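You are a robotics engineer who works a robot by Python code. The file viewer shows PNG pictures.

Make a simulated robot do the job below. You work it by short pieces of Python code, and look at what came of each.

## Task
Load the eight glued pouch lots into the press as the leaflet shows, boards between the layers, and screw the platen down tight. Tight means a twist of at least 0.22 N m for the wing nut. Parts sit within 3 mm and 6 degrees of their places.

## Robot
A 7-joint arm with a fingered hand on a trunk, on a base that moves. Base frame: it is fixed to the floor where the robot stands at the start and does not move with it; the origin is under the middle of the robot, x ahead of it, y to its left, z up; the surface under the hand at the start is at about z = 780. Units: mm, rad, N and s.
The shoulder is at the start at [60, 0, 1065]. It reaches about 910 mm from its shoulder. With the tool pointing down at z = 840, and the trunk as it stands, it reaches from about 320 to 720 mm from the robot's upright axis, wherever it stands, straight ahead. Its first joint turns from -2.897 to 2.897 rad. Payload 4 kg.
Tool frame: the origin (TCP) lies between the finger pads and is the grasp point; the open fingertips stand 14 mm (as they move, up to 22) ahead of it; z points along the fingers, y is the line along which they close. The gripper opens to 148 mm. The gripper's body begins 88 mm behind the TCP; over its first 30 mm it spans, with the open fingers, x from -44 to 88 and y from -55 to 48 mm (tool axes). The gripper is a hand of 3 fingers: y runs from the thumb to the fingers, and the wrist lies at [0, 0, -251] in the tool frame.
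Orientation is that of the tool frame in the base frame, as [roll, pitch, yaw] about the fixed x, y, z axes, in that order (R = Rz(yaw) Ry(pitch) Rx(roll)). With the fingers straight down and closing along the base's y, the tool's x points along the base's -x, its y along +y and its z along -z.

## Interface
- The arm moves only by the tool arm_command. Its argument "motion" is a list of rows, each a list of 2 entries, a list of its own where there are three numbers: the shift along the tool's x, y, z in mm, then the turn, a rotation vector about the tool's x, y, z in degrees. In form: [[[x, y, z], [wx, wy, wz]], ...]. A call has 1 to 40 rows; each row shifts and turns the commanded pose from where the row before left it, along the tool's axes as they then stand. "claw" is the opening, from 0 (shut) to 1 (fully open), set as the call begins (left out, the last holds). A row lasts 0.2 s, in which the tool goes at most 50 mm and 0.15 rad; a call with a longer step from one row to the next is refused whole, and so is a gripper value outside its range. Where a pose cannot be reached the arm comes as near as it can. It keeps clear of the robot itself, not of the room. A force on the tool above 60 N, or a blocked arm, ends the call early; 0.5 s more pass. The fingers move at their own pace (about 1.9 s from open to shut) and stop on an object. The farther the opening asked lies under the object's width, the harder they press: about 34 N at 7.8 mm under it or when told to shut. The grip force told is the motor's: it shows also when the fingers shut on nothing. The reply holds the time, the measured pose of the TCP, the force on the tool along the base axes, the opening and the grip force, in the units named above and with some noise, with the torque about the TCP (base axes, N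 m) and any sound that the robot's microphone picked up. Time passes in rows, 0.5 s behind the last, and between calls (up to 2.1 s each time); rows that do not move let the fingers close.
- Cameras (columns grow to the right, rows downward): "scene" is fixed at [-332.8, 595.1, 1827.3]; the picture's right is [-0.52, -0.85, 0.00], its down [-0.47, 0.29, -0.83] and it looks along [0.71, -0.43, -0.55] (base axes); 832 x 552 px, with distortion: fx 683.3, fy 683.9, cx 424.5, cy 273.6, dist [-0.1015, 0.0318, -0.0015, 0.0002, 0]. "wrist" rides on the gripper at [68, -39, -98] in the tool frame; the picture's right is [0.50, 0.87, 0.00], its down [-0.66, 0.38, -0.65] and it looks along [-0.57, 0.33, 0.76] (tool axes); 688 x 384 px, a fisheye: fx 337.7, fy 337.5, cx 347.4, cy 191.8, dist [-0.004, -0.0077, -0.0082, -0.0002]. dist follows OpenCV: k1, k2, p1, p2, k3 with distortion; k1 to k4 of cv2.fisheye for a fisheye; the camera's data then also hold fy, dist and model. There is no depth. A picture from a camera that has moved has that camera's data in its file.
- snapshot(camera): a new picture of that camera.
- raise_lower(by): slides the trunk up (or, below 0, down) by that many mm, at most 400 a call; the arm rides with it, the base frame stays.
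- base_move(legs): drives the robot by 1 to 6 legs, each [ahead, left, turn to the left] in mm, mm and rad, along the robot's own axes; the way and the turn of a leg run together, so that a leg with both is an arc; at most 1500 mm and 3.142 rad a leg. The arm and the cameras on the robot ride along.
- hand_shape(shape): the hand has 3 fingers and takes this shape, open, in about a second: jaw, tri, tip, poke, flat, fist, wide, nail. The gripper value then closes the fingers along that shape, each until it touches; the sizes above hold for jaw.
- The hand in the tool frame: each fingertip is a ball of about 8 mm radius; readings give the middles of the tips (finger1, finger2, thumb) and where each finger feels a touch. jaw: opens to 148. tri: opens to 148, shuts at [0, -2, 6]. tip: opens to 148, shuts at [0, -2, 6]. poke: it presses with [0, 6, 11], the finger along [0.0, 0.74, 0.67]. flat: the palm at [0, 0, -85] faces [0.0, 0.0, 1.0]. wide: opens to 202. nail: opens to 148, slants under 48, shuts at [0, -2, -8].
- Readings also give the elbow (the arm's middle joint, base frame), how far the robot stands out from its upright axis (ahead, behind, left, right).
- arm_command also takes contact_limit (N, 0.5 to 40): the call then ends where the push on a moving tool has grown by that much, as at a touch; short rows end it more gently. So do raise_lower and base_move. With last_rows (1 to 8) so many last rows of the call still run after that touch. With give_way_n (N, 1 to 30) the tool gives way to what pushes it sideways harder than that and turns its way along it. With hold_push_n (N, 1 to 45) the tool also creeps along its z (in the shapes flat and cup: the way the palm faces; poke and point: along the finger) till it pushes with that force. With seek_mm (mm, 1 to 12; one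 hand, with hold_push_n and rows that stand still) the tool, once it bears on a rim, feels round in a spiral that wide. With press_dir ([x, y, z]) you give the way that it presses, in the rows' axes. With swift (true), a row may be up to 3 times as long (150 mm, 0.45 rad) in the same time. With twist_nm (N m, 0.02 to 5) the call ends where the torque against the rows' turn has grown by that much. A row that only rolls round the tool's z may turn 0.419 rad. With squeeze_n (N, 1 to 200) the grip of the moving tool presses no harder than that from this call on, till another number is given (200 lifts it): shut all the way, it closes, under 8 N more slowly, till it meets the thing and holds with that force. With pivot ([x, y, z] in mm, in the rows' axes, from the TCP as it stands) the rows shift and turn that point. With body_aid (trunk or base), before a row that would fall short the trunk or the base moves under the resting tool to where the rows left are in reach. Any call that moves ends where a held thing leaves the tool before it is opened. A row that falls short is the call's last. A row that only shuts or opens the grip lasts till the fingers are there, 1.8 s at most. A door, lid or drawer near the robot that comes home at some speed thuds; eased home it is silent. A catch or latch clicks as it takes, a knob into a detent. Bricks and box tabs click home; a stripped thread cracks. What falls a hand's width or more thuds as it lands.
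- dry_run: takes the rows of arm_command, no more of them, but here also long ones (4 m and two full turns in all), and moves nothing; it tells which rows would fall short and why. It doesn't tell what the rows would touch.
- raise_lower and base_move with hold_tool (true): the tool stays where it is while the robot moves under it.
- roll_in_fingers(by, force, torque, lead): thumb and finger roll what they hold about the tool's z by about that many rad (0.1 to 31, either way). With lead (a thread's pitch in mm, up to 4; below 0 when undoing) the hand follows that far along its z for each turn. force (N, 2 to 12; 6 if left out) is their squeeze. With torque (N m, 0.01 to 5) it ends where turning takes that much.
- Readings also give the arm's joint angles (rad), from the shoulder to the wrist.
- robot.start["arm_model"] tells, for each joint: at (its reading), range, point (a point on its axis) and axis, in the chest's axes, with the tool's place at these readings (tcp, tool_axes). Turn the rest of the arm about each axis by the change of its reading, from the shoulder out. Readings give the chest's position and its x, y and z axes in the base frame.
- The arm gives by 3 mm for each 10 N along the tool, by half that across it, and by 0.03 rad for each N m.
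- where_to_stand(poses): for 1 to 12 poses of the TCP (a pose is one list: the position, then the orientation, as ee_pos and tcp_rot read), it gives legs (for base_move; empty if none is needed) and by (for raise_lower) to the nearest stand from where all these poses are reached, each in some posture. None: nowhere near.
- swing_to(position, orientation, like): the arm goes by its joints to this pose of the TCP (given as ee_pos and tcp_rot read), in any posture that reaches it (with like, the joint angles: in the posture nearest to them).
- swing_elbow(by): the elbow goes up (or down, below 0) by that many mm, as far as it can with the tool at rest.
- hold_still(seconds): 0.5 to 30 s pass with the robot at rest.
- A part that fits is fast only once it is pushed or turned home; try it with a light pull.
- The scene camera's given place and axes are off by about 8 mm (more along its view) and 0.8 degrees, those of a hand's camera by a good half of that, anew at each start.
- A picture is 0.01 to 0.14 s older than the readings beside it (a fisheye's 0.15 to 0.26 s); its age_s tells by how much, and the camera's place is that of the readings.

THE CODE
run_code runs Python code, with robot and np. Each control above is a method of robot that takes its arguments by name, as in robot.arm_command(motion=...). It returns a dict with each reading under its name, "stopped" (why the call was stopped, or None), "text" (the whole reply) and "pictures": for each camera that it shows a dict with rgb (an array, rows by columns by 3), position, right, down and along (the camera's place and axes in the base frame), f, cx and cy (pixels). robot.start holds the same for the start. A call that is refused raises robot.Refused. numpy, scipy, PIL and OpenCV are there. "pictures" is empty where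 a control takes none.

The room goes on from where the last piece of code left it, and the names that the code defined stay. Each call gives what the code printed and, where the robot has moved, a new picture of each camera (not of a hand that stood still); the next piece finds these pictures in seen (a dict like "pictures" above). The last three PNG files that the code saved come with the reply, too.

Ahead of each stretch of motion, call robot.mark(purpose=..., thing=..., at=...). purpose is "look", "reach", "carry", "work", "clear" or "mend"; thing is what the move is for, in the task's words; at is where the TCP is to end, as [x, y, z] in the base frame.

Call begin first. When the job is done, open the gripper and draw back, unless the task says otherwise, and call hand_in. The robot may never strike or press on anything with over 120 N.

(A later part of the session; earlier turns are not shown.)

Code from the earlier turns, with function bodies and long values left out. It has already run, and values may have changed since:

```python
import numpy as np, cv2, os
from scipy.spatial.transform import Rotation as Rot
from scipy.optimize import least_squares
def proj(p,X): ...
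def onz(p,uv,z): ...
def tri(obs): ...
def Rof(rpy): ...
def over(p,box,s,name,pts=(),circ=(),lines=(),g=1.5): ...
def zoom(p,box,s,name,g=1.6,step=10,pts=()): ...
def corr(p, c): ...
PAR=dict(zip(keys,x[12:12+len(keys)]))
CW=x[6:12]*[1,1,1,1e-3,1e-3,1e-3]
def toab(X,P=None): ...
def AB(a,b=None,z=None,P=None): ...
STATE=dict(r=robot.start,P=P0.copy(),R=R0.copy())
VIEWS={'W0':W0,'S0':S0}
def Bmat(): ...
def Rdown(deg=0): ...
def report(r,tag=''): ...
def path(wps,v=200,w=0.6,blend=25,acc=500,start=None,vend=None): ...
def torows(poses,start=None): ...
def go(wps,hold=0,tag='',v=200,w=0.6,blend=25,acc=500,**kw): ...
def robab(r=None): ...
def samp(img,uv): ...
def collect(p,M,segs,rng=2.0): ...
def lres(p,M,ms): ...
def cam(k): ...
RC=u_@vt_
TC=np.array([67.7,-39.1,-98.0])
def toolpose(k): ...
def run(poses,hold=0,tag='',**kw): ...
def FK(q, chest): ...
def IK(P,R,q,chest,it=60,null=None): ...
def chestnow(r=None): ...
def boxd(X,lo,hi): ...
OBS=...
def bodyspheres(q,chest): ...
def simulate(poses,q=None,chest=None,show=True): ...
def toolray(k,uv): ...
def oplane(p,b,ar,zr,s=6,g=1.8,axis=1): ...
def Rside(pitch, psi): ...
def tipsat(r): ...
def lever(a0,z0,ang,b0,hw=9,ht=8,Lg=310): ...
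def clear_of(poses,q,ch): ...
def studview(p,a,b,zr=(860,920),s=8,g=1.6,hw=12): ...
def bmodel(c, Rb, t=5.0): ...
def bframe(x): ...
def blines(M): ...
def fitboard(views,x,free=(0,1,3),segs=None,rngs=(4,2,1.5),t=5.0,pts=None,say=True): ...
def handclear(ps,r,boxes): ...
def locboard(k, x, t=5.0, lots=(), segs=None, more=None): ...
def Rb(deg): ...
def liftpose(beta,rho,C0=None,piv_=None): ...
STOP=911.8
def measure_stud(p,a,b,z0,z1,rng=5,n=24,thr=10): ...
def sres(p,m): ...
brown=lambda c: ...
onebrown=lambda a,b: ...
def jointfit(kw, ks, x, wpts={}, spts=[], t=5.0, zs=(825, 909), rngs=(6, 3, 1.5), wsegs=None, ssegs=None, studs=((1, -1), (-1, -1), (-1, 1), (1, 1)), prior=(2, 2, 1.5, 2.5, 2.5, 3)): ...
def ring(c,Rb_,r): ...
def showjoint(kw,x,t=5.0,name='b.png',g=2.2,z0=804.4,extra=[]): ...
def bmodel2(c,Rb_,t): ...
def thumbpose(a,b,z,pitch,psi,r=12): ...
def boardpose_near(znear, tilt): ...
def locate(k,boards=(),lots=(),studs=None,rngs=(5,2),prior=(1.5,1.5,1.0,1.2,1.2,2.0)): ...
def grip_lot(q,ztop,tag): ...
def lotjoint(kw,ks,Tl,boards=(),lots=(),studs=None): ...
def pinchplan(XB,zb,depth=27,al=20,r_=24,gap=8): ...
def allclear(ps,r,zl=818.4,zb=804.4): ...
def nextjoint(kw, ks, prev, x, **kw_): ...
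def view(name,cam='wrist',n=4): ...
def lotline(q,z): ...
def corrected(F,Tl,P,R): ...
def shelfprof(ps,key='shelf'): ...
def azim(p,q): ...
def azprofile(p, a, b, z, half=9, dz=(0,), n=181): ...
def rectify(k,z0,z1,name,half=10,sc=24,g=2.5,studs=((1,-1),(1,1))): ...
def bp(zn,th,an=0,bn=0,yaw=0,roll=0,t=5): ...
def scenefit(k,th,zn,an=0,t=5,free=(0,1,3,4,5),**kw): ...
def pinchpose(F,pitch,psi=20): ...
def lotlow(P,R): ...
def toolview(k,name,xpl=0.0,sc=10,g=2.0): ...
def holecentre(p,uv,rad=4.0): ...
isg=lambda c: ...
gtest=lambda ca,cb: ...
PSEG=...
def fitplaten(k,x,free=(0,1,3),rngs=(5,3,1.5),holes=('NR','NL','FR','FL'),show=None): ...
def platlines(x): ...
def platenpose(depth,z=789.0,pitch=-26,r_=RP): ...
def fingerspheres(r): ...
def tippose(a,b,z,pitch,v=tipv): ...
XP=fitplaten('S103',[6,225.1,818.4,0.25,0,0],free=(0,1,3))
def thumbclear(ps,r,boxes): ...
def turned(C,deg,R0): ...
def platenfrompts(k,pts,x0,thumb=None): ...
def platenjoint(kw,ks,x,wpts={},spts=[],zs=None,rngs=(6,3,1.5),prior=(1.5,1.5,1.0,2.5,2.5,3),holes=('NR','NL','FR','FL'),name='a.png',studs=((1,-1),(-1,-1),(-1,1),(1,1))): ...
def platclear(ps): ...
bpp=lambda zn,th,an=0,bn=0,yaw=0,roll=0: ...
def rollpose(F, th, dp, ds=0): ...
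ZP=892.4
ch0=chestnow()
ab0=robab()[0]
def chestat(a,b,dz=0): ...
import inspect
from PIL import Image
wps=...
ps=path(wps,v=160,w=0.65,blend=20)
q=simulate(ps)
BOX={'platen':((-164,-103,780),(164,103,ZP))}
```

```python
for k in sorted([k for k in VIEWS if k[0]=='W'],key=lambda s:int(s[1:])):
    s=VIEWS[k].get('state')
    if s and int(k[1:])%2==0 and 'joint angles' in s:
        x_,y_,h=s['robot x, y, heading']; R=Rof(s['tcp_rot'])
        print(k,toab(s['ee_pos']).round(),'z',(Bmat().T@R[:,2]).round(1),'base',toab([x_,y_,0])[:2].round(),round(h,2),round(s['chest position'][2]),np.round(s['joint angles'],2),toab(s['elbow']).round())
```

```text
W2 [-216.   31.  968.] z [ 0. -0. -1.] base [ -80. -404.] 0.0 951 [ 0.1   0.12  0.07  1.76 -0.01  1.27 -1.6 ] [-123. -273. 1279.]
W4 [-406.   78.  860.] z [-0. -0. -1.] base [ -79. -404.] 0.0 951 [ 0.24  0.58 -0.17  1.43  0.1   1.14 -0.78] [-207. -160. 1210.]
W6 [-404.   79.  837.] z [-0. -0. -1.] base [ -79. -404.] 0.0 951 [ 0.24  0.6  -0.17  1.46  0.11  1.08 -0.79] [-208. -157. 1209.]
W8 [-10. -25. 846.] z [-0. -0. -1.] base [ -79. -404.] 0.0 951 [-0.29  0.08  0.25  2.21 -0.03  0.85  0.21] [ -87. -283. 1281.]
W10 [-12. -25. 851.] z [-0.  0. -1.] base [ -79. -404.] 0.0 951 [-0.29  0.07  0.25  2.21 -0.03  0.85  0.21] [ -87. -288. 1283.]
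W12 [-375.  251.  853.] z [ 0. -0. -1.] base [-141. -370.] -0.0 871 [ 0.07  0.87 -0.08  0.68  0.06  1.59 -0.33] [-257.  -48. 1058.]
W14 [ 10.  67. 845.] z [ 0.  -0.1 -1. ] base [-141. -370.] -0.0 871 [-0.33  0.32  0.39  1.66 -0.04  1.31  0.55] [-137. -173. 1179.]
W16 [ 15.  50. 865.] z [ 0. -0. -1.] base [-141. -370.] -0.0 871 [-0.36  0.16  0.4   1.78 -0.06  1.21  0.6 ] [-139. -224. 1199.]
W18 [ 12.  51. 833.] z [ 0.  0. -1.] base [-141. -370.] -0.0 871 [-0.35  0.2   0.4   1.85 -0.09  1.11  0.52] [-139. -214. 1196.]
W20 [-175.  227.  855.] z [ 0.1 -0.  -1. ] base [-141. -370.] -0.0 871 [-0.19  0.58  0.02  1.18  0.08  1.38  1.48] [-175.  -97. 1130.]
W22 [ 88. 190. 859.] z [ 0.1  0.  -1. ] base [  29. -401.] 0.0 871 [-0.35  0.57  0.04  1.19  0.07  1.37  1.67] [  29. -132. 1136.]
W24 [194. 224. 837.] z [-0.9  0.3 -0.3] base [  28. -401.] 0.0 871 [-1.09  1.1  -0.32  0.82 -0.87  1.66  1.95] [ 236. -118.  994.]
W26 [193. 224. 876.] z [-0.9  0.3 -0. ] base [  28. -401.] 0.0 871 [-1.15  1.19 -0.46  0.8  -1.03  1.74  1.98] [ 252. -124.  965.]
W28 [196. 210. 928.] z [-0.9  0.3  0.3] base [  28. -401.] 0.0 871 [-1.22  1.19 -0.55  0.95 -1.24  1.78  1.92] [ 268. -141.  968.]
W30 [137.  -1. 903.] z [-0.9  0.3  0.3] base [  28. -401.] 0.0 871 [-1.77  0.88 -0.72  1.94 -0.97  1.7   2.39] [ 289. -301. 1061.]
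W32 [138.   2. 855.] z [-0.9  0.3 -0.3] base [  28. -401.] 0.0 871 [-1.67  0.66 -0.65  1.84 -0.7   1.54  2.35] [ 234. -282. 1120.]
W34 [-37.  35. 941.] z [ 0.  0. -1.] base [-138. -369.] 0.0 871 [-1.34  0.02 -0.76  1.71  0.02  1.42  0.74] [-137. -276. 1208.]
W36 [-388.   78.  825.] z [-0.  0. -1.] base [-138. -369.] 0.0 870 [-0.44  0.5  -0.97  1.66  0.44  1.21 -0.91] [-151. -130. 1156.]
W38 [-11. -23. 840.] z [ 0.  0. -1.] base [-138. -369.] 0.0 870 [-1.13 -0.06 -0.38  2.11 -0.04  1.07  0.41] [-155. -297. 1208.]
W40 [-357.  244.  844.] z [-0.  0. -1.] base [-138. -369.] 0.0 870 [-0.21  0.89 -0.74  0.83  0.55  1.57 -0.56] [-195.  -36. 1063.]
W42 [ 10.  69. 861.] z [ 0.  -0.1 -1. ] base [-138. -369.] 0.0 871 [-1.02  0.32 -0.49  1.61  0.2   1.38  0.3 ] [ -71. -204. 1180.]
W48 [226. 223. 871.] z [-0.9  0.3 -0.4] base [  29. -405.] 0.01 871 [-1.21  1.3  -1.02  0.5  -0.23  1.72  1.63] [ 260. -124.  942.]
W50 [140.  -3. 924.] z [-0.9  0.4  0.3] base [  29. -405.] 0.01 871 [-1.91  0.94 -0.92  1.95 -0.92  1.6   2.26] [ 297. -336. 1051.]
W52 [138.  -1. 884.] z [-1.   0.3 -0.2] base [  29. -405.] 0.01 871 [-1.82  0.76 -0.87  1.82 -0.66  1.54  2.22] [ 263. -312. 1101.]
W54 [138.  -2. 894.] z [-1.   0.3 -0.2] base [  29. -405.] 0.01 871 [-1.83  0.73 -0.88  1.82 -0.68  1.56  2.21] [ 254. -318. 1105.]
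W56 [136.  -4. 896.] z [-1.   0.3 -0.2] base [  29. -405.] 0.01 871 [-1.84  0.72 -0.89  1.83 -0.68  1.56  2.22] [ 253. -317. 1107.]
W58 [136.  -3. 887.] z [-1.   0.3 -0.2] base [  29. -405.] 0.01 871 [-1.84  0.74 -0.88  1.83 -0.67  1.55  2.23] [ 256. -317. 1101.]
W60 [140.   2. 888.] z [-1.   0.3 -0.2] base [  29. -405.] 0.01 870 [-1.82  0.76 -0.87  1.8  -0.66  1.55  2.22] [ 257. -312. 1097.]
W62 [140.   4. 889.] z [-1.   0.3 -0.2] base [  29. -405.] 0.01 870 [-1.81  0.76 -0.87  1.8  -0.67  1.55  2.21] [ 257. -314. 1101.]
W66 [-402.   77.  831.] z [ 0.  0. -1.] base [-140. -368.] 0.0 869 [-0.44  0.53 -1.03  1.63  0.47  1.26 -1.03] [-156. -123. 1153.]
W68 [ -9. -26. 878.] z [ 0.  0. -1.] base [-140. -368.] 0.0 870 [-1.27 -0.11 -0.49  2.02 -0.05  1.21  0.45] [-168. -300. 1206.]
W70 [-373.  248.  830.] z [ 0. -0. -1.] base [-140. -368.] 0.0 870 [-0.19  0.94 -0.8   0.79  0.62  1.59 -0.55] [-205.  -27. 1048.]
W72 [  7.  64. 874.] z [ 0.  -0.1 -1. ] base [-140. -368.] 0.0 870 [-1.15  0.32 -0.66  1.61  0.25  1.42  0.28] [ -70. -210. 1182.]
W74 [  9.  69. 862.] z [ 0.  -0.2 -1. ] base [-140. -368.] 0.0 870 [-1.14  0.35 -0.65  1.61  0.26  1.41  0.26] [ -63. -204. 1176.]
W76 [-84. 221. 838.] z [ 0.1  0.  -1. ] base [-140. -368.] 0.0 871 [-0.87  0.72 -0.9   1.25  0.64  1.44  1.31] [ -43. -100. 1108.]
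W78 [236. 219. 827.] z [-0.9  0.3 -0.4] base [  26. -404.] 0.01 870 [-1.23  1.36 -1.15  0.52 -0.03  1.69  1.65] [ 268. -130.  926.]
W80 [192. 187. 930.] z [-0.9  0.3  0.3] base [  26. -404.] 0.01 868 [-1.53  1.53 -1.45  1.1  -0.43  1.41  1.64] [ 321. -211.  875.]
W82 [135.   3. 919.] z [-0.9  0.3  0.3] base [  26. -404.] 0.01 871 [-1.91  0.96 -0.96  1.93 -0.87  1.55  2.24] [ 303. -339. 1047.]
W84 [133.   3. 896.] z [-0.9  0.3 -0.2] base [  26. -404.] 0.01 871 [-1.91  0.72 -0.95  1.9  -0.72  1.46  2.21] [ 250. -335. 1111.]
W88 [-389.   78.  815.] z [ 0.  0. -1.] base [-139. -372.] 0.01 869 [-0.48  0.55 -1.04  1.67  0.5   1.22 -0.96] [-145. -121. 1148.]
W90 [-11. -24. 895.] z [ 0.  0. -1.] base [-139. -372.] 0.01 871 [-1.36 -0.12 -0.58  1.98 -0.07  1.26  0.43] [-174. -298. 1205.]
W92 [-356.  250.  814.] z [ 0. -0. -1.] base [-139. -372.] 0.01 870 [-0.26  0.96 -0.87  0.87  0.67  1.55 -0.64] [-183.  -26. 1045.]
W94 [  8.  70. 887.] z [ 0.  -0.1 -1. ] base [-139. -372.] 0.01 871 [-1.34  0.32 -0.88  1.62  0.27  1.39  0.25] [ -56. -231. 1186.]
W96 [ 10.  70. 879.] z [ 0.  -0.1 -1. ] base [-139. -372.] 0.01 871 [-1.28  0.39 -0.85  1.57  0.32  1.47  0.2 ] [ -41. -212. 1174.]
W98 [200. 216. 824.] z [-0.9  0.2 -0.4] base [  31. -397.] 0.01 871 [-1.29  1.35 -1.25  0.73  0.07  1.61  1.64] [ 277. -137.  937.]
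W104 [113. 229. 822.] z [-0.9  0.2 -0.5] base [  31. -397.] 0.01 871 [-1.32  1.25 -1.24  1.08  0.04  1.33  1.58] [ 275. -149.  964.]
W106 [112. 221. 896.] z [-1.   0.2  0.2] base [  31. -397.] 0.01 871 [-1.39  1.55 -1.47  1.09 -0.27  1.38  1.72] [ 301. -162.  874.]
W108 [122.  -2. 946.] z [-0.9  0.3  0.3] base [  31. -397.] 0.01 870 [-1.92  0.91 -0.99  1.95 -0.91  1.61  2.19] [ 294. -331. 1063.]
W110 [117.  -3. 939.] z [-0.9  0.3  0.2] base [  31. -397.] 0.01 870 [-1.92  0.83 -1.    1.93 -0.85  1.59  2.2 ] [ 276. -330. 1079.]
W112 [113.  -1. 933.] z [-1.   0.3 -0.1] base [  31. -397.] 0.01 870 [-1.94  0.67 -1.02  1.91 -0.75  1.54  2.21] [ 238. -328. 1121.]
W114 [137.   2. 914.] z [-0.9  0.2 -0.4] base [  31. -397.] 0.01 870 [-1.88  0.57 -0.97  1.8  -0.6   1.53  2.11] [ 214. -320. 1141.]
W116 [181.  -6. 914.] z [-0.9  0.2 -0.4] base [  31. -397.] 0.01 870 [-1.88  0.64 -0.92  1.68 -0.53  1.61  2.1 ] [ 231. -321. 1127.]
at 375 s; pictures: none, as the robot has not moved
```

```python
OBS['platen']=lambda X:boxd(X,(-164,-103.5,780),(164,103.5,ZP))
ch=chestnow()
wps=[(AB(190,-10,928),Rside(-36,18)),(AB(172,-18,958),Rside(-62,35)),(AB(90,-20,975),Rside(-88,70)),(AB(-150,-50,965),Rdown(45)),(AB(-235,-72,930),Rdown(60)),(AB(-239,-71,860),Rdown(60))]
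ps=path(wps,v=200,w=0.68,blend=30); print(len(ps)); q=simulate(ps); print(handclear(ps,26,BOX))
st=ps[-1]
for tgt in[(-239,-70,797),(-146.8,-70,905),(-337,-70,797),(146.8,70,905),(146.8,-70,905),(-146.8,70,905),(-383,-66,800),(-507,-61,800)]:
    p2=path([(AB(-239,-70,960),Rdown(60)),(AB(tgt[0],tgt[1],960),Rdown(60)),(AB(*tgt),Rdown(60))],start=st); print(tgt,end=' '); simulate(p2,q,ch)
print('natural')
qn,e=IK(*st,[0.4,0.2,0,1.9,0,1.1,-1.5],ch); print(qn,e)
for tgt in[(-239,-70,797),(-146.8,-70,905),(-337,-70,797),(146.8,70,905),(146.8,-70,905),(-146.8,70,905),(-383,-66,800),(-507,-61,800)]:
    p2=path([(AB(-239,-70,960),Rdown(60)),(AB(tgt[0],tgt[1],960),Rdown(60)),(AB(*tgt),Rdown(60))],start=st); print(tgt,end=' '); simulate(p2,qn,ch)
print(robot.dry_run(motion=torows(ps))['text'])
```

```text
26
ik err 0.2 limit gap 0.02 {} q [-1.65 -1.26 -1.07  1.91 -1.09  1.9  -0.73] elbow [-302. -366.  989.]
{'platen': (np.float64(14.7), 0, 12), 's-1-1': (np.float64(25.7), 21, 0), 's-11': (np.float64(92.9), 19, 6), 's1-1': (np.float64(36.5), 0, 6), 's11': (np.float64(48.4), 0, 0)}
(-239, -70, 797) ik err 0.2 limit gap 0.02 {'studs': (40, 8, 28), 'platen': (30, 8, 28)} q [-1.6  -1.3  -1.21  2.03 -1.16  1.76 -0.73] elbow [-307. -379.  972.]
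(-146.8, -70, 905) ik err 0.2 limit gap 0.02 {'studs': (58, 7, 28)} q [-1.67 -1.05 -0.99  1.98 -0.84  1.81 -0.55] elbow [-270. -354. 1055.]
(-337, -70, 797) ik err 0.2 limit gap 0.02 {} q [-1.57 -1.26 -1.33  1.76 -1.21  1.73 -1.05] elbow [-302. -387.  982.]
(146.8, 70, 905) ik err 0.2 limit gap 0.02 {'shelf': (39, 11, 24), 'studs': (58, 15, 28)} q [-2.73 -0.72 -1.54  1.58 -0.72  1.58 -0.13] elbow [ -96. -144. 1124.]
(146.8, -70, 905) ik err 0.2 limit gap 0.02 {'studs': (58, 15, 28)} q [-2.11 -0.46 -1.03  2.01 -0.4   1.39 -0.11] elbow [-106. -273. 1179.]
(-146.8, 70, 905) ik err 0.2 limit gap 0.02 {'shelf': (12, 8, 24), 'studs': (58, 9, 28)} q [-2.13 -1.   -1.3   1.54 -0.99  1.81 -0.63] elbow [-243. -225. 1059.]
(-383, -66, 800) ik err 0.2 limit gap 0.02 {} q [-1.61 -1.23 -1.4   1.59 -1.22  1.72 -1.2 ] elbow [-301. -375.  989.]
(-507, -61, 800) ik err 431.8 limit gap 0.02 {'rwall': (-3, 11, 28), 'table': (-5, 15, 28), 'studs': (-40, 15, 10), 'platen': (-52, 12, 9)} q [-2.84 -1.45 -2.39  0.05 -1.19  1.99 -2.96] elbow [-145.  -41.  885.]
natural
[ 0.48  0.06 -0.02  1.91  0.    1.17 -1.8 ] 0.000991985922984261
(-239, -70, 797) ik err 0.2 limit gap 0.53 {'studs': (40, 8, 28), 'platen': (29, 8, 28)} q [ 0.47  0.13 -0.02  2.03  0.    0.98 -1.8 ] elbow [ -41. -280. 1199.]
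(-146.8, -70, 905) ik err 0.0 limit gap 0.54 {'studs': (58, 7, 28)} q [ 0.38 -0.13  0.09  1.98  0.01  1.3  -1.6 ] elbow [  21. -344. 1208.]
(-337, -70, 797) ik err 0.2 limit gap 0.51 {} q [ 0.58  0.33 -0.09  1.76  0.03  1.05 -1.99] elbow [ -96. -247. 1176.]
(146.8, 70, 905) ik err 0.0 limit gap 0.5 {'shelf': (39, 11, 24), 'studs': (58, 15, 28)} q [-0.12  0.24  0.55  1.58 -0.13  1.36 -0.62] elbow [  17. -227. 1189.]
(146.8, -70, 905) ik err 0.2 limit gap 0.52 {'studs': (58, 15, 28)} q [ 0.13 -0.24  0.72  2.01  0.16  1.31 -0.78] elbow [  56. -379. 1203.]
(-146.8, 70, 905) ik err 0.2 limit gap 0.5 {'shelf': (12, 8, 24), 'studs': (58, 9, 28)} q [ 0.24  0.24  0.16  1.54 -0.04  1.36 -1.39] elbow [ -37. -235. 1188.]
(-383, -66, 800) ik err 0.2 limit gap 0.45 {} q [ 0.63  0.44 -0.11  1.59  0.05  1.12 -2.05] elbow [-125. -232. 1159.]
(-507, -61, 800) ik err 677.0 limit gap 0.02 {'rwall': (-55, 14, 24)} q [ 1.6   2.04 -0.19  0.05 -0.04  1.99 -2.2 ] elbow [-256. -428.  686.]
every row is in reach
fingertips at the last pose, as now bent (base frame): [[525.0, -68.0, 844.0], [568.0, -79.0, 843.0], [537.0, -111.0, 843.0]]
at 375 s; pictures: scene, wrist
```

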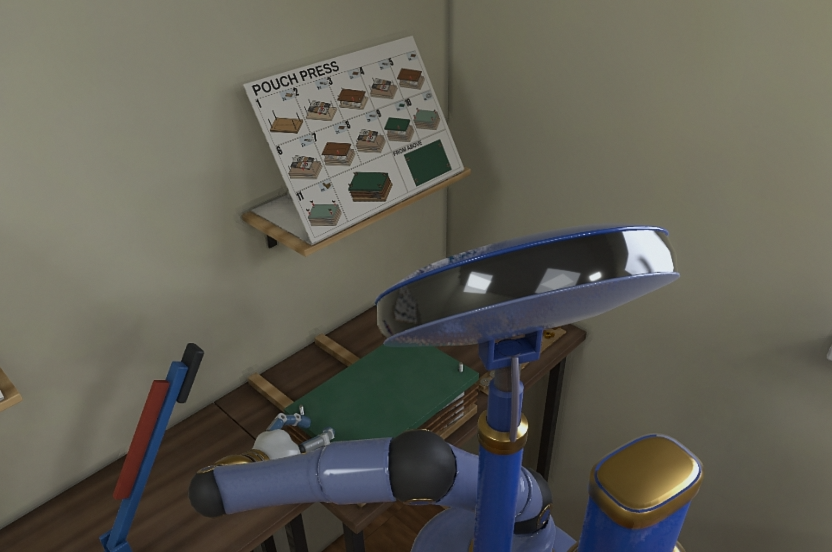

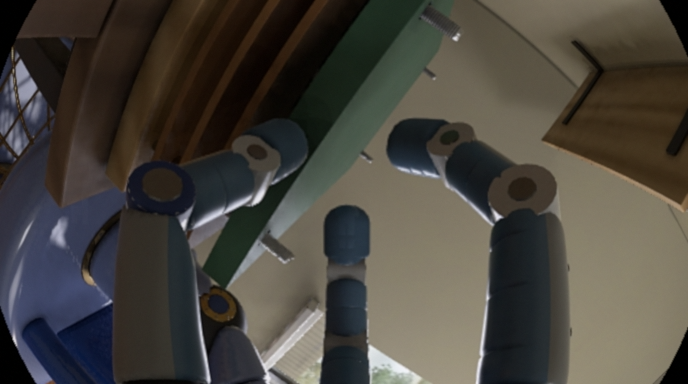

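```python
wps=[(AB(190,-10,928),Rside(-36,18)),(AB(174,-22,962),Rside(-60,30)),(AB(150,-40,995),Rside(-78,45))]
ps=path(wps,v=160,w=0.68,blend=20); print(len(ps)); q1=simulate(ps); print(handclear(ps,26,BOX))
Pt,Rt=AB(-232,-75,975),Rdown(60)
qn,e=IK(Pt,Rt,[0.45,0.1,0,1.8,0,1.3,-1.8],ch); print(qn,e)
for s in np.linspace(0,1,11):
    qq=q1+s*(qn-q1); p,R,pts,ax=FK(qq,ch); X,rad=bodyspheres(qq,ch)
    print(round(s,1),toab(p).round(),(Bmat().T@R[:,2]).round(2),{k:round(float((f(X)-rad).min())) for k,f in OBS.items() if (f(X)-rad).min()<150})
```

```text
10
ik err 0.2 limit gap 0.39 {} q [-2.   -0.26 -0.92  1.72 -0.42  1.59  1.61] elbow [ -47. -300. 1201.]
{'platen': (np.float64(15.2), 0, 12), 's-1-1': (np.float64(268.5), 9, 10), 's-11': (np.float64(291.9), 9, 6), 's1-1': (np.float64(36.6), 0, 6), 's11': (np.float64(48.7), 0, 0)}
[ 0.47 -0.   -0.02  1.63 -0.    1.52 -1.8 ] 0.18209869242517265
0.0 [150. -40. 995.] [-0.15  0.15 -0.98] {'lever': 108, 'studs': 147}
0.1 [ 114.  -28. 1000.] [-0.15  0.13 -0.98] {'shelf': 140, 'lever': 130}
0.2 [  78.  -19. 1003.] [-0.16  0.11 -0.98] {'shelf': 118}
0.3 [  41.  -13. 1004.] [-0.16  0.09 -0.98] {'shelf': 105}
0.4 [   4.  -10. 1004.] [-0.16  0.06 -0.99] {'shelf': 100}
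0.5 [ -34.  -10. 1001.] [-0.15  0.04 -0.99] {'shelf': 98}
0.6 [-73. -14. 998.] [-0.13  0.01 -0.99] {'shelf': 99}
0.7 [-113.  -22.  993.] [-0.11 -0.   -0.99] {'shelf': 102}
0.8 [-153.  -34.  987.] [-0.07 -0.01 -1.  ] {'shelf': 112, 'studs': 144}
0.9 [-193.  -52.  981.] [-0.04 -0.01 -1.  ] {'shelf': 130, 'studs': 140}
1.0 [-232.  -75.  975.] [-0. -0. -1.] {'studs': 147}
at 375 s; pictures: none, as the robot has not moved
```

```python
robot.mark(purpose='clear',thing='platen',at=[float(v) for v in wps[-1][0]])
r=run(ps,tag='exit'); print(r['joint angles'])
if not r['stopped']:
    robot.mark(purpose='reach',thing='first washer',at=[float(v) for v in AB(-239,-70,797)])
    eul=lambda R:[float(v) for v in Rot.from_matrix(R).as_euler('xyz')]
    r=robot.swing_to(position=[float(v) for v in Pt],orientation=eul(Rt),like=[float(v) for v in qn]); STATE['r']=r; STATE['P'],STATE['R']=Pt,Rt; report(r,'swing'); print(r['joint angles'],toab(r['elbow']))
    view('W117'); view('S117','scene')
```

```text
exit t 376.8 stop None | abz [147.81 -40.49 992.9 ] err [ 0.11 -2.25 -2.1 ] [1.52 0.12 0.07] | F [0.1, 0.9, 0.2] T [-0.01, -0.02, 0.0] | w 35.4 0.0
    tips [[21.5, 12.5, 5.7], [-22.6, 13.6, 6.0], [-0.2, -25.9, 5.8]] []
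[-1.897, -0.26, -0.852, 1.735, -0.387, 1.56, 1.587]
swing t 380.8 stop None | abz [-233.36  -75.77  975.1 ] err [-0.38 -1.52  0.1 ] [ 0.01  0.17 -0.2 ] | F [0.2, 0.5, 0.6] T [-0.01, -0.02, 0.03] | w 35.4 0.0
[0.23, -0.002, -0.253, 1.627, -0.003, 1.52, -1.789] [ -14.43 -312.83 1208.4 ]
at 381 s; pictures: scene, wrist
```

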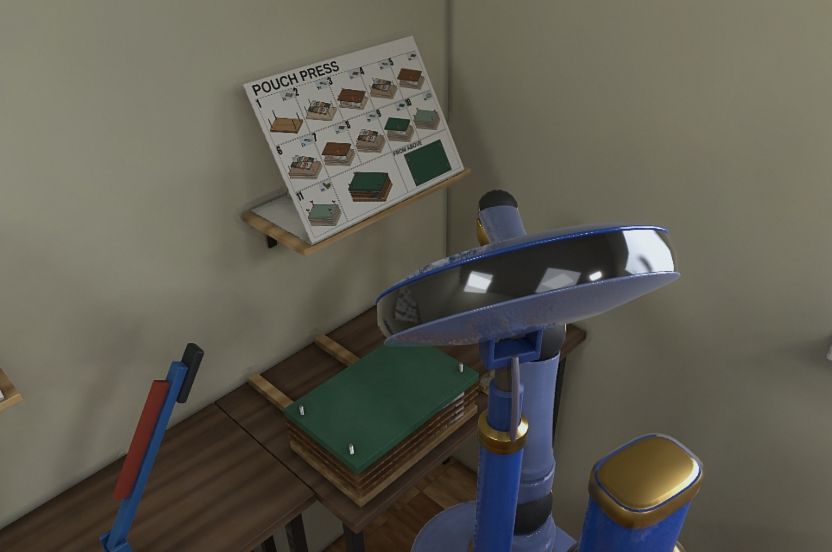

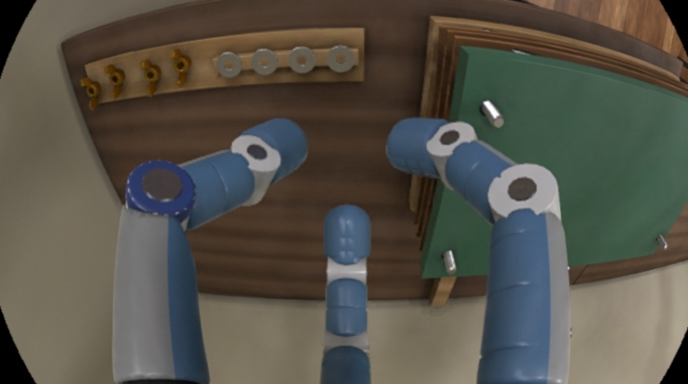

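```python
p=cam('W117')
zoom(p,(200,15,380,100),8,'a.png',g=1.3)
zoom(p,(70,35,210,120),10,'b.png',g=1.6)
for uv in[(341,59),(302,60),(264.5,62),(229,65)]: print(toab(onz(p,uv,796)[0]))
```

```text
[-239.38  -64.04  796.  ]
[-272.38  -63.99  796.  ]
[-305.22  -64.01  796.  ]
[-338.15  -63.96  796.  ]
at 381 s; pictures: a.png, b.png
```

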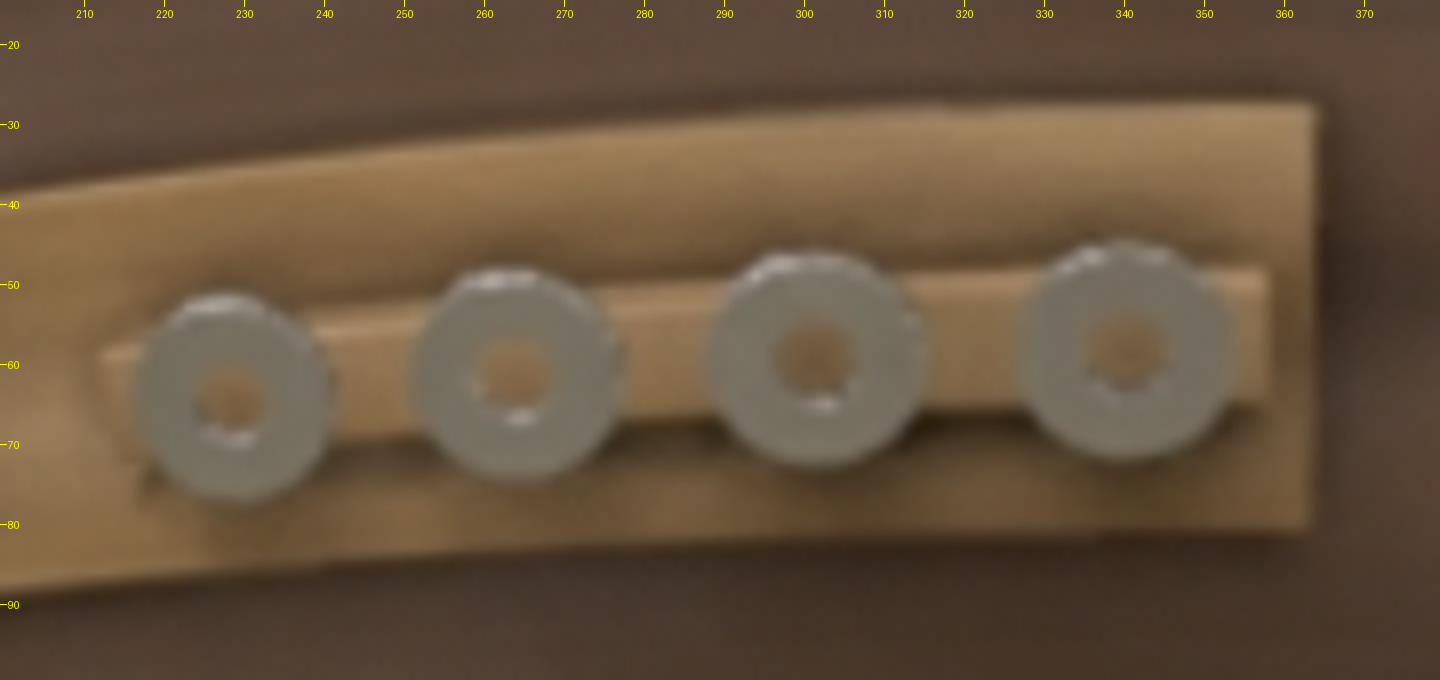

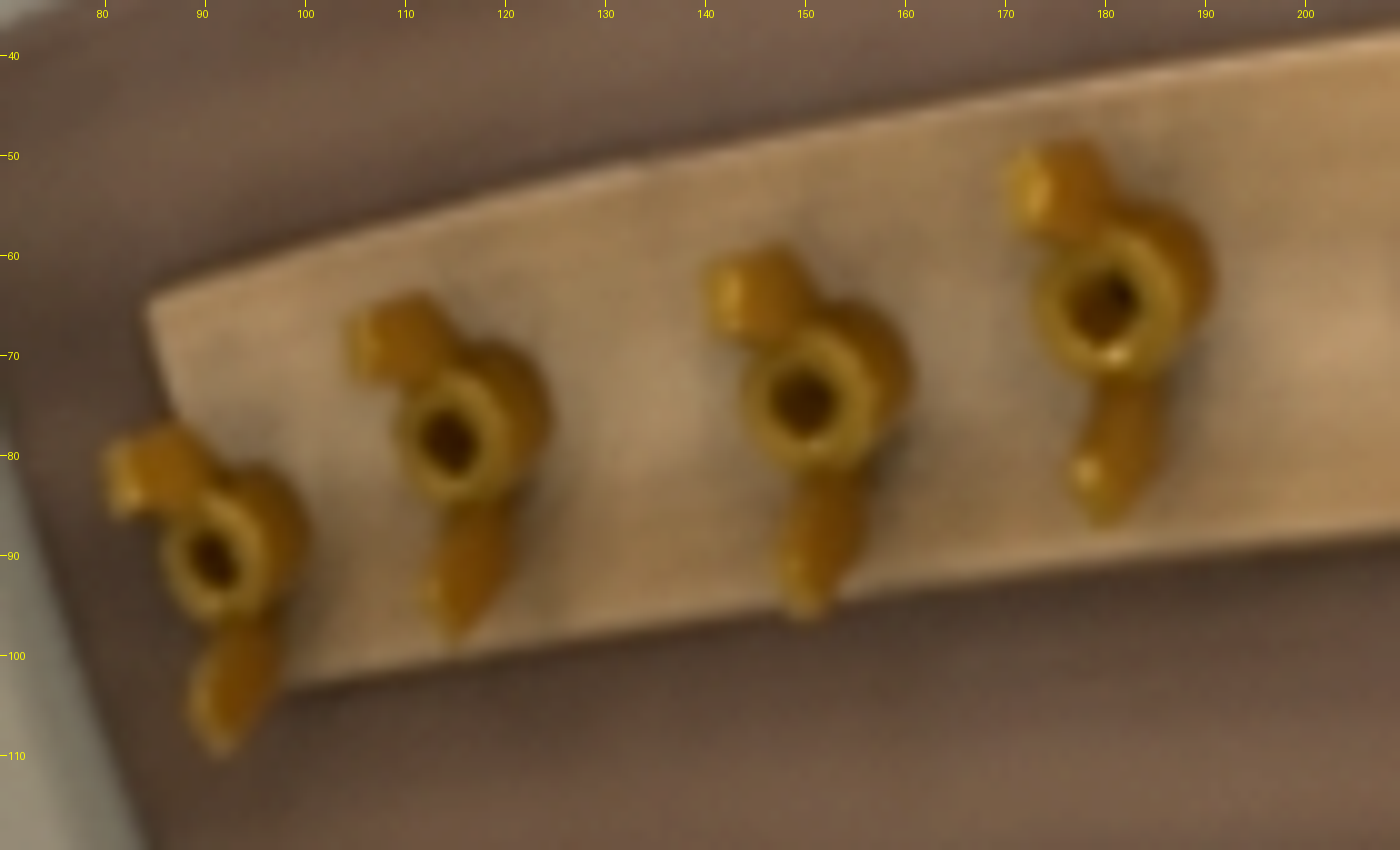

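```python
r=go([(AB(-239,-70,900),Rdown(60)),(AB(-239,-70,830),Rdown(60))],v=150,hold=3,claw=0.30,squeeze_n=8,tag='pre')
view('W118')
p=cam('W118'); zoom(p,(150,60,450,230),5,'a.png',g=1.3)
```

```text
pre t 382.9 stop None | abz [-238.25  -70.48  828.3 ] err [-0.66  0.6  -1.7 ] [-0.1  0.2 -0.2] | F [0.8, 0.2, 0.0] T [0.04, 0.01, -0.01] | w 43.8 0.1
    tips [[26.2, 15.5, 6.2], [-26.0, 14.3, 6.7], [-0.1, -29.6, 6.2]] ['mean force: [0.16, 0.03, -0.06]']
at 383 s; pictures: scene, wrist, a.png
```

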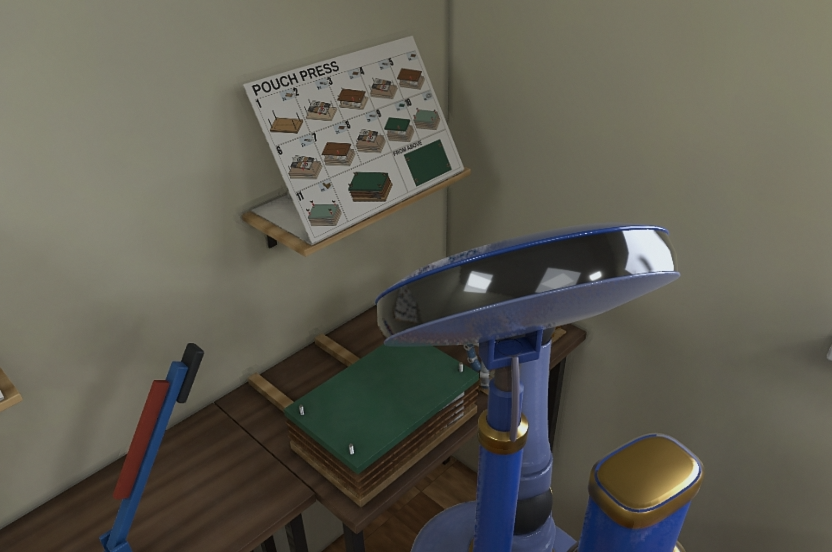

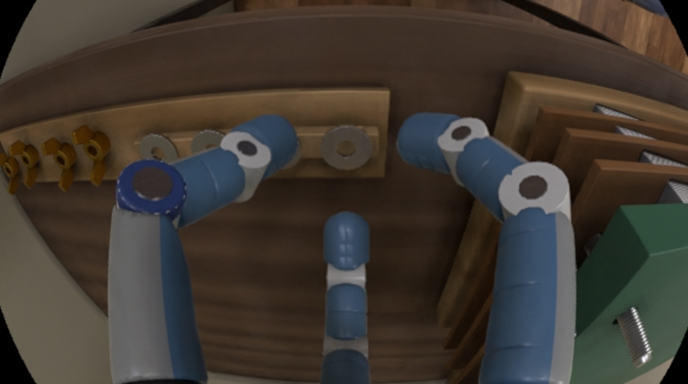

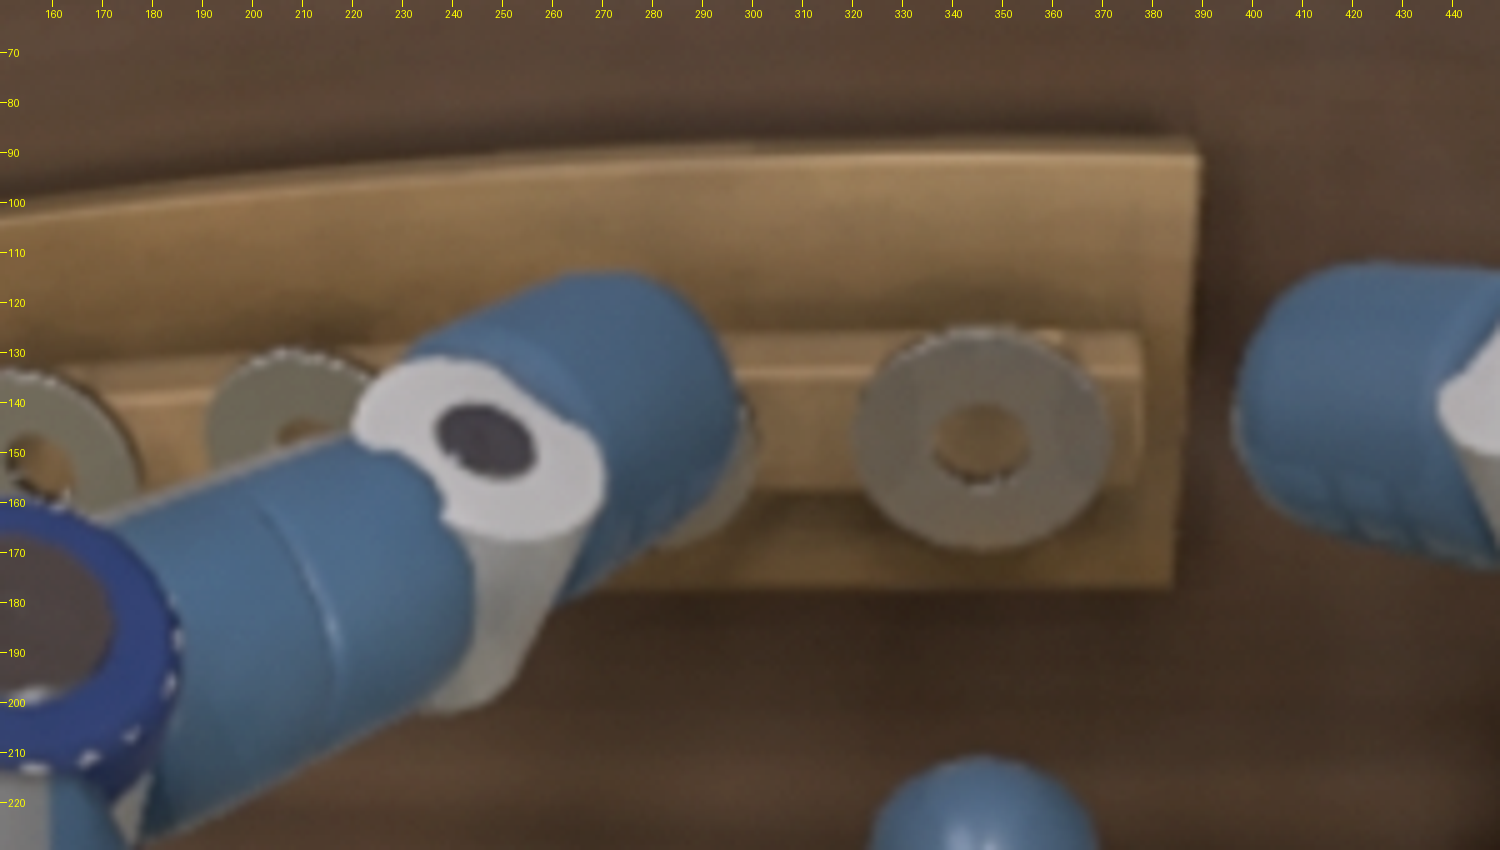

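```python
def circpts(c,n,r,t):
    n=np.array(n,float); n/=np.linalg.norm(n); u=np.cross(n,[0,1,0.01]); u/=np.linalg.norm(u); v=np.cross(n,u)
    return c+r*(np.cos(t)[:,None]*u+np.sin(t)[:,None]*v)
def circedges(p,c,n,r,rng=3,N=72,thr=4,mask=None):
    t=np.linspace(0,2*np.pi,N,endpoint=False); uv=proj(p,circpts(c,n,r,t)); T=proj(p,circpts(c,n,r,t+0.01))-uv; T/=np.linalg.norm(T,axis=1,keepdims=True); Nn=np.c_[-T[:,1],T[:,0]]
    s=np.arange(-rng,rng+0.01,0.1); out=[]
    for i in range(N):
        if mask is not None and not mask(uv[i]): continue
        f=lambda o:np.mean([samp(p['rgb'],(uv[i]+(s[:,None]+o)*Nn[i]+k*T[i])[None])[0] for k in(-0.7,0,0.7)],0)
        g=np.linalg.norm(f(0.5)-f(-0.5),axis=1); j=g.argmax()
        if g[j]>thr and 0<j<len(s)-1: out.append((t[i],*(uv[i]+s[j]*Nn[i]),*Nn[i]))
    return np.array(out).reshape(-1,5)
def circres(p,c,n,r,E): return ((proj(p,circpts(c,n,r,E[:,0]))-E[:,1:3])*E[:,3:5]).sum(1)
def cline(c,n,r): return circpts(c,n,r,np.linspace(0,2*np.pi,25))
UP=np.array([0,0,1.])
x=np.r_[AB(-239,-64,794),12.]
for rng in(4,2,1.5):
    Es={k:circedges(cam(k),x[:3],UP,x[3],rng) for k in('W117','W118')}
    sol=least_squares(lambda x:np.concatenate([circres(cam(k),x[:3],UP,x[3],E) for k,E in Es.items()]),x,loss='cauchy',f_scale=0.4); x=sol.x
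    print(toab(x[:3]),x[3],np.median(abs(sol.fun)),{k:len(E) for k,E in Es.items()})
p=cam('W118')
for r_ in(11.5,12):
    sol=least_squares(lambda y:circres(p,y,UP,r_,Es['W118']),x[:3],loss='cauchy',f_scale=0.4); print(r_,toab(sol.x))
p7=cam('W117')
for nm,u7,u8 in[('strip near corner',(363.7,28.2),(389.3,90.6)),('strip far corner',(362.8,80.6),(383.8,177.2)),('rail near top',(357.6,50),(377.6,134.2)),('rail far top',(357.8,65),(376,157.6))]:
    X,e=tri([(p7,u7),(p,u8)]); print(nm,toab(X),e)
over(p,(300,100,400,190),12,'a.png',lines=[cline(x[:3],UP,x[3]),cline(x[:3],UP,4.5),cline(x[:3]-[0,0,2],UP,4.5)],g=1.5)
print('tool',toab(toolpose('W118')[0]))
```

```text
[-239.9   -62.87  790.57] 12.513685548005698 0.2527420145867002 {'W117': 68, 'W118': 67}
[-239.96  -62.92  790.69] 12.512394875481357 0.24593023803133437 {'W117': 65, 'W118': 68}
[-239.97  -62.9   790.7 ] 12.490172297972798 0.2690697469124931 {'W117': 68, 'W118': 67}
11.5 [-239.58  -70.41  802.07]
12 [-239.73  -66.91  796.7 ]
strip near corner [-219.7   -87.43  778.54] [0.4, 0.4]
strip far corner [-220.1   -38.46  782.03] [0.4, 0.4]
rail near top [-225.19  -70.51  790.48] [0.2, 0.2]
rail far top [-225.1   -55.93  788.54] [0.1, 0.1]
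tool [-238.85  -72.03  827.99]
at 383 s; pictures: a.png
```

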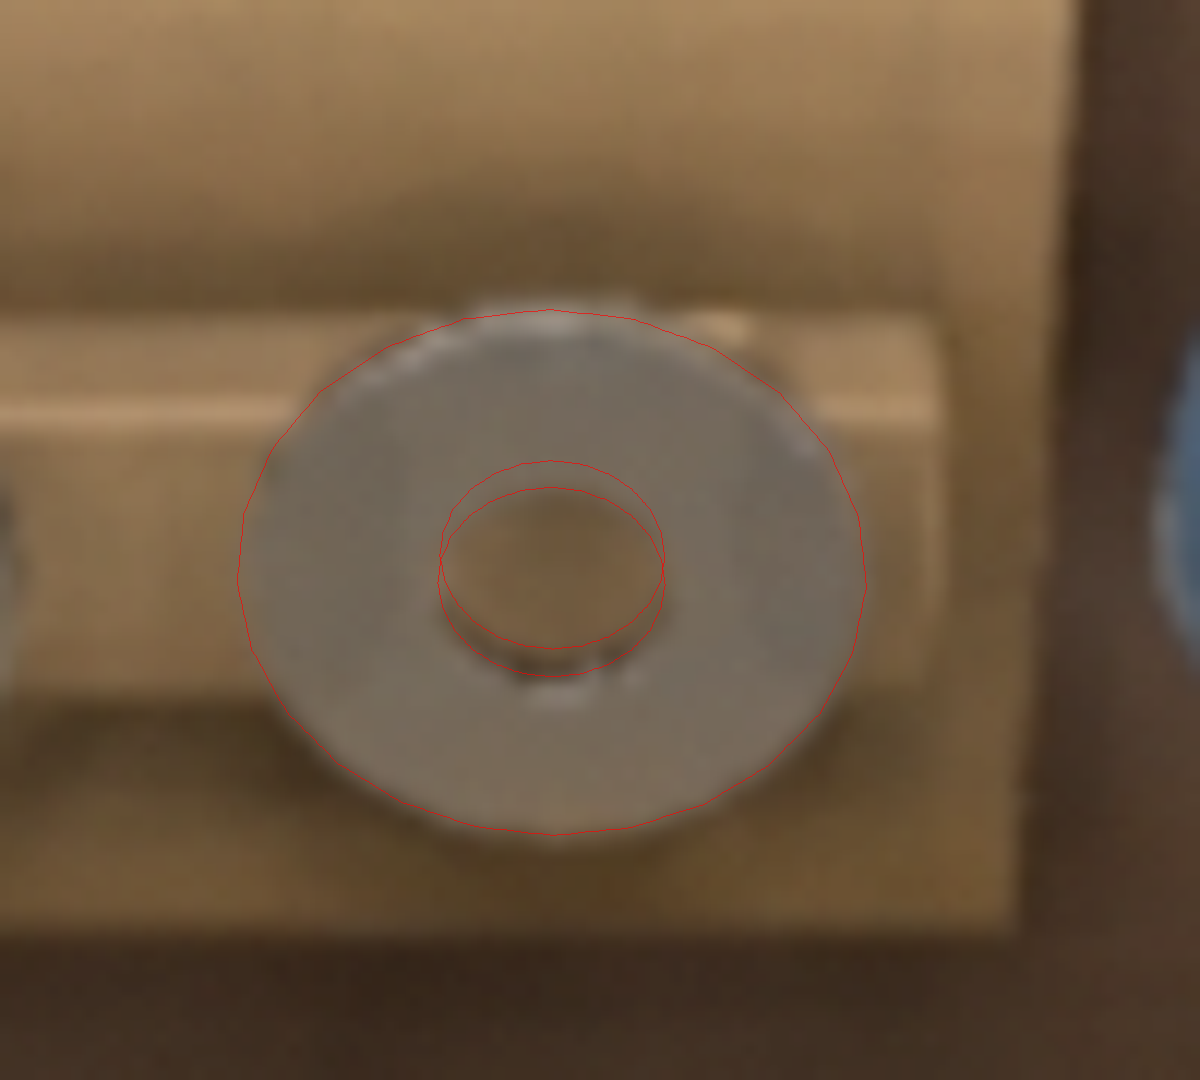

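```python
print(PSEG); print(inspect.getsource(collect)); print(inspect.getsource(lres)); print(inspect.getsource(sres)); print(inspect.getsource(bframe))
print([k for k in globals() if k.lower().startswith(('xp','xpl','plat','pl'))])
for k in('W117','W118'):
    P,R=toolpose(k); print(k,toab(P),toab(VIEWS[k]['state']['ee_pos']),toab(VIEWS[k]['cmdP']))
print(CW,TC,RC); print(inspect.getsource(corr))
```

```text
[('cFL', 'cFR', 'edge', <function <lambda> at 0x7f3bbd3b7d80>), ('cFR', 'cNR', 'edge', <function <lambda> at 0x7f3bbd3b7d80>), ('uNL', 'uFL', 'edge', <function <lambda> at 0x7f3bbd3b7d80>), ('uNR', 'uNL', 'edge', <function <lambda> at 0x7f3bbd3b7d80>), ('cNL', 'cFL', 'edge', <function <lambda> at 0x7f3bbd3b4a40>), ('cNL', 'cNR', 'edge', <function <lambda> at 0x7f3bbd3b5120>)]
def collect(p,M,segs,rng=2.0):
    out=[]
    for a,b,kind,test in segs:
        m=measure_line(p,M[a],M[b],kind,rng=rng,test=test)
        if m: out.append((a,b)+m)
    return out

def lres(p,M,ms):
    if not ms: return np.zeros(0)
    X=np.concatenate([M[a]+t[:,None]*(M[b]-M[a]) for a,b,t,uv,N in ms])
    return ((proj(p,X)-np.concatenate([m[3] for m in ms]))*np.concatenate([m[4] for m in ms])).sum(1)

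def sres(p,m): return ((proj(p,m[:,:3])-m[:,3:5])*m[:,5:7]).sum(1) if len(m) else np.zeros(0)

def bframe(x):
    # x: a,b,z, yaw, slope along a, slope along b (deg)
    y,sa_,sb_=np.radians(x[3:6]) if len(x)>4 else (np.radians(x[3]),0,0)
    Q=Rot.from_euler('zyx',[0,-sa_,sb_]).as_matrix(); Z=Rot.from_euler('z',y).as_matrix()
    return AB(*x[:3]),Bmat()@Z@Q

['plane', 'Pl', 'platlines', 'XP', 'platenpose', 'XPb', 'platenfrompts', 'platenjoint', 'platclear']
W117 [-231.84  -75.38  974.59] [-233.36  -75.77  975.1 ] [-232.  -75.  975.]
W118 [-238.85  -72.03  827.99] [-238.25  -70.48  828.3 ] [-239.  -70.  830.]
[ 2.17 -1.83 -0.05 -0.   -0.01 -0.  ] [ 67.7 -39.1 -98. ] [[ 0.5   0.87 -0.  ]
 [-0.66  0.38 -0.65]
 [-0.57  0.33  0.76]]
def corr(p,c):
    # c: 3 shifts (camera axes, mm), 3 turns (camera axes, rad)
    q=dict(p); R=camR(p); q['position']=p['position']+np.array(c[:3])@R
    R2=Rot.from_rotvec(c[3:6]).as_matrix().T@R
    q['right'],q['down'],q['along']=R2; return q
at 383 s; pictures: none, as the robot has not moved
```

```python
print(XP)
def studlines(z0=ZP,z1=STOP): return [[AB(i*PAR['sa'],j*PAR['sb'],z0),AB(i*PAR['sa'],j*PAR['sb'],z1)] for i in(-1,1) for j in(-1,1)]
basel=[[AB(i*PAR['Lh'],j*PAR['Wh'],PAR['z']) for i,j in((-1,-1),(1,-1),(1,1),(-1,1),(-1,-1))]]
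PX=np.array([0,0,ZP,0,0,0.])
over(cam('W117'),(400,0,688,300),4,'a.png',lines=platlines(PX)+studlines()+basel,g=1.4)
over(cam('W118'),(420,60,688,384),4,'b.png',lines=platlines(PX)+studlines()+basel,g=1.4)
```

```text
[  6.01 225.04 818.4    0.22   0.     0.  ]
at 383 s; pictures: a.png, b.png
```

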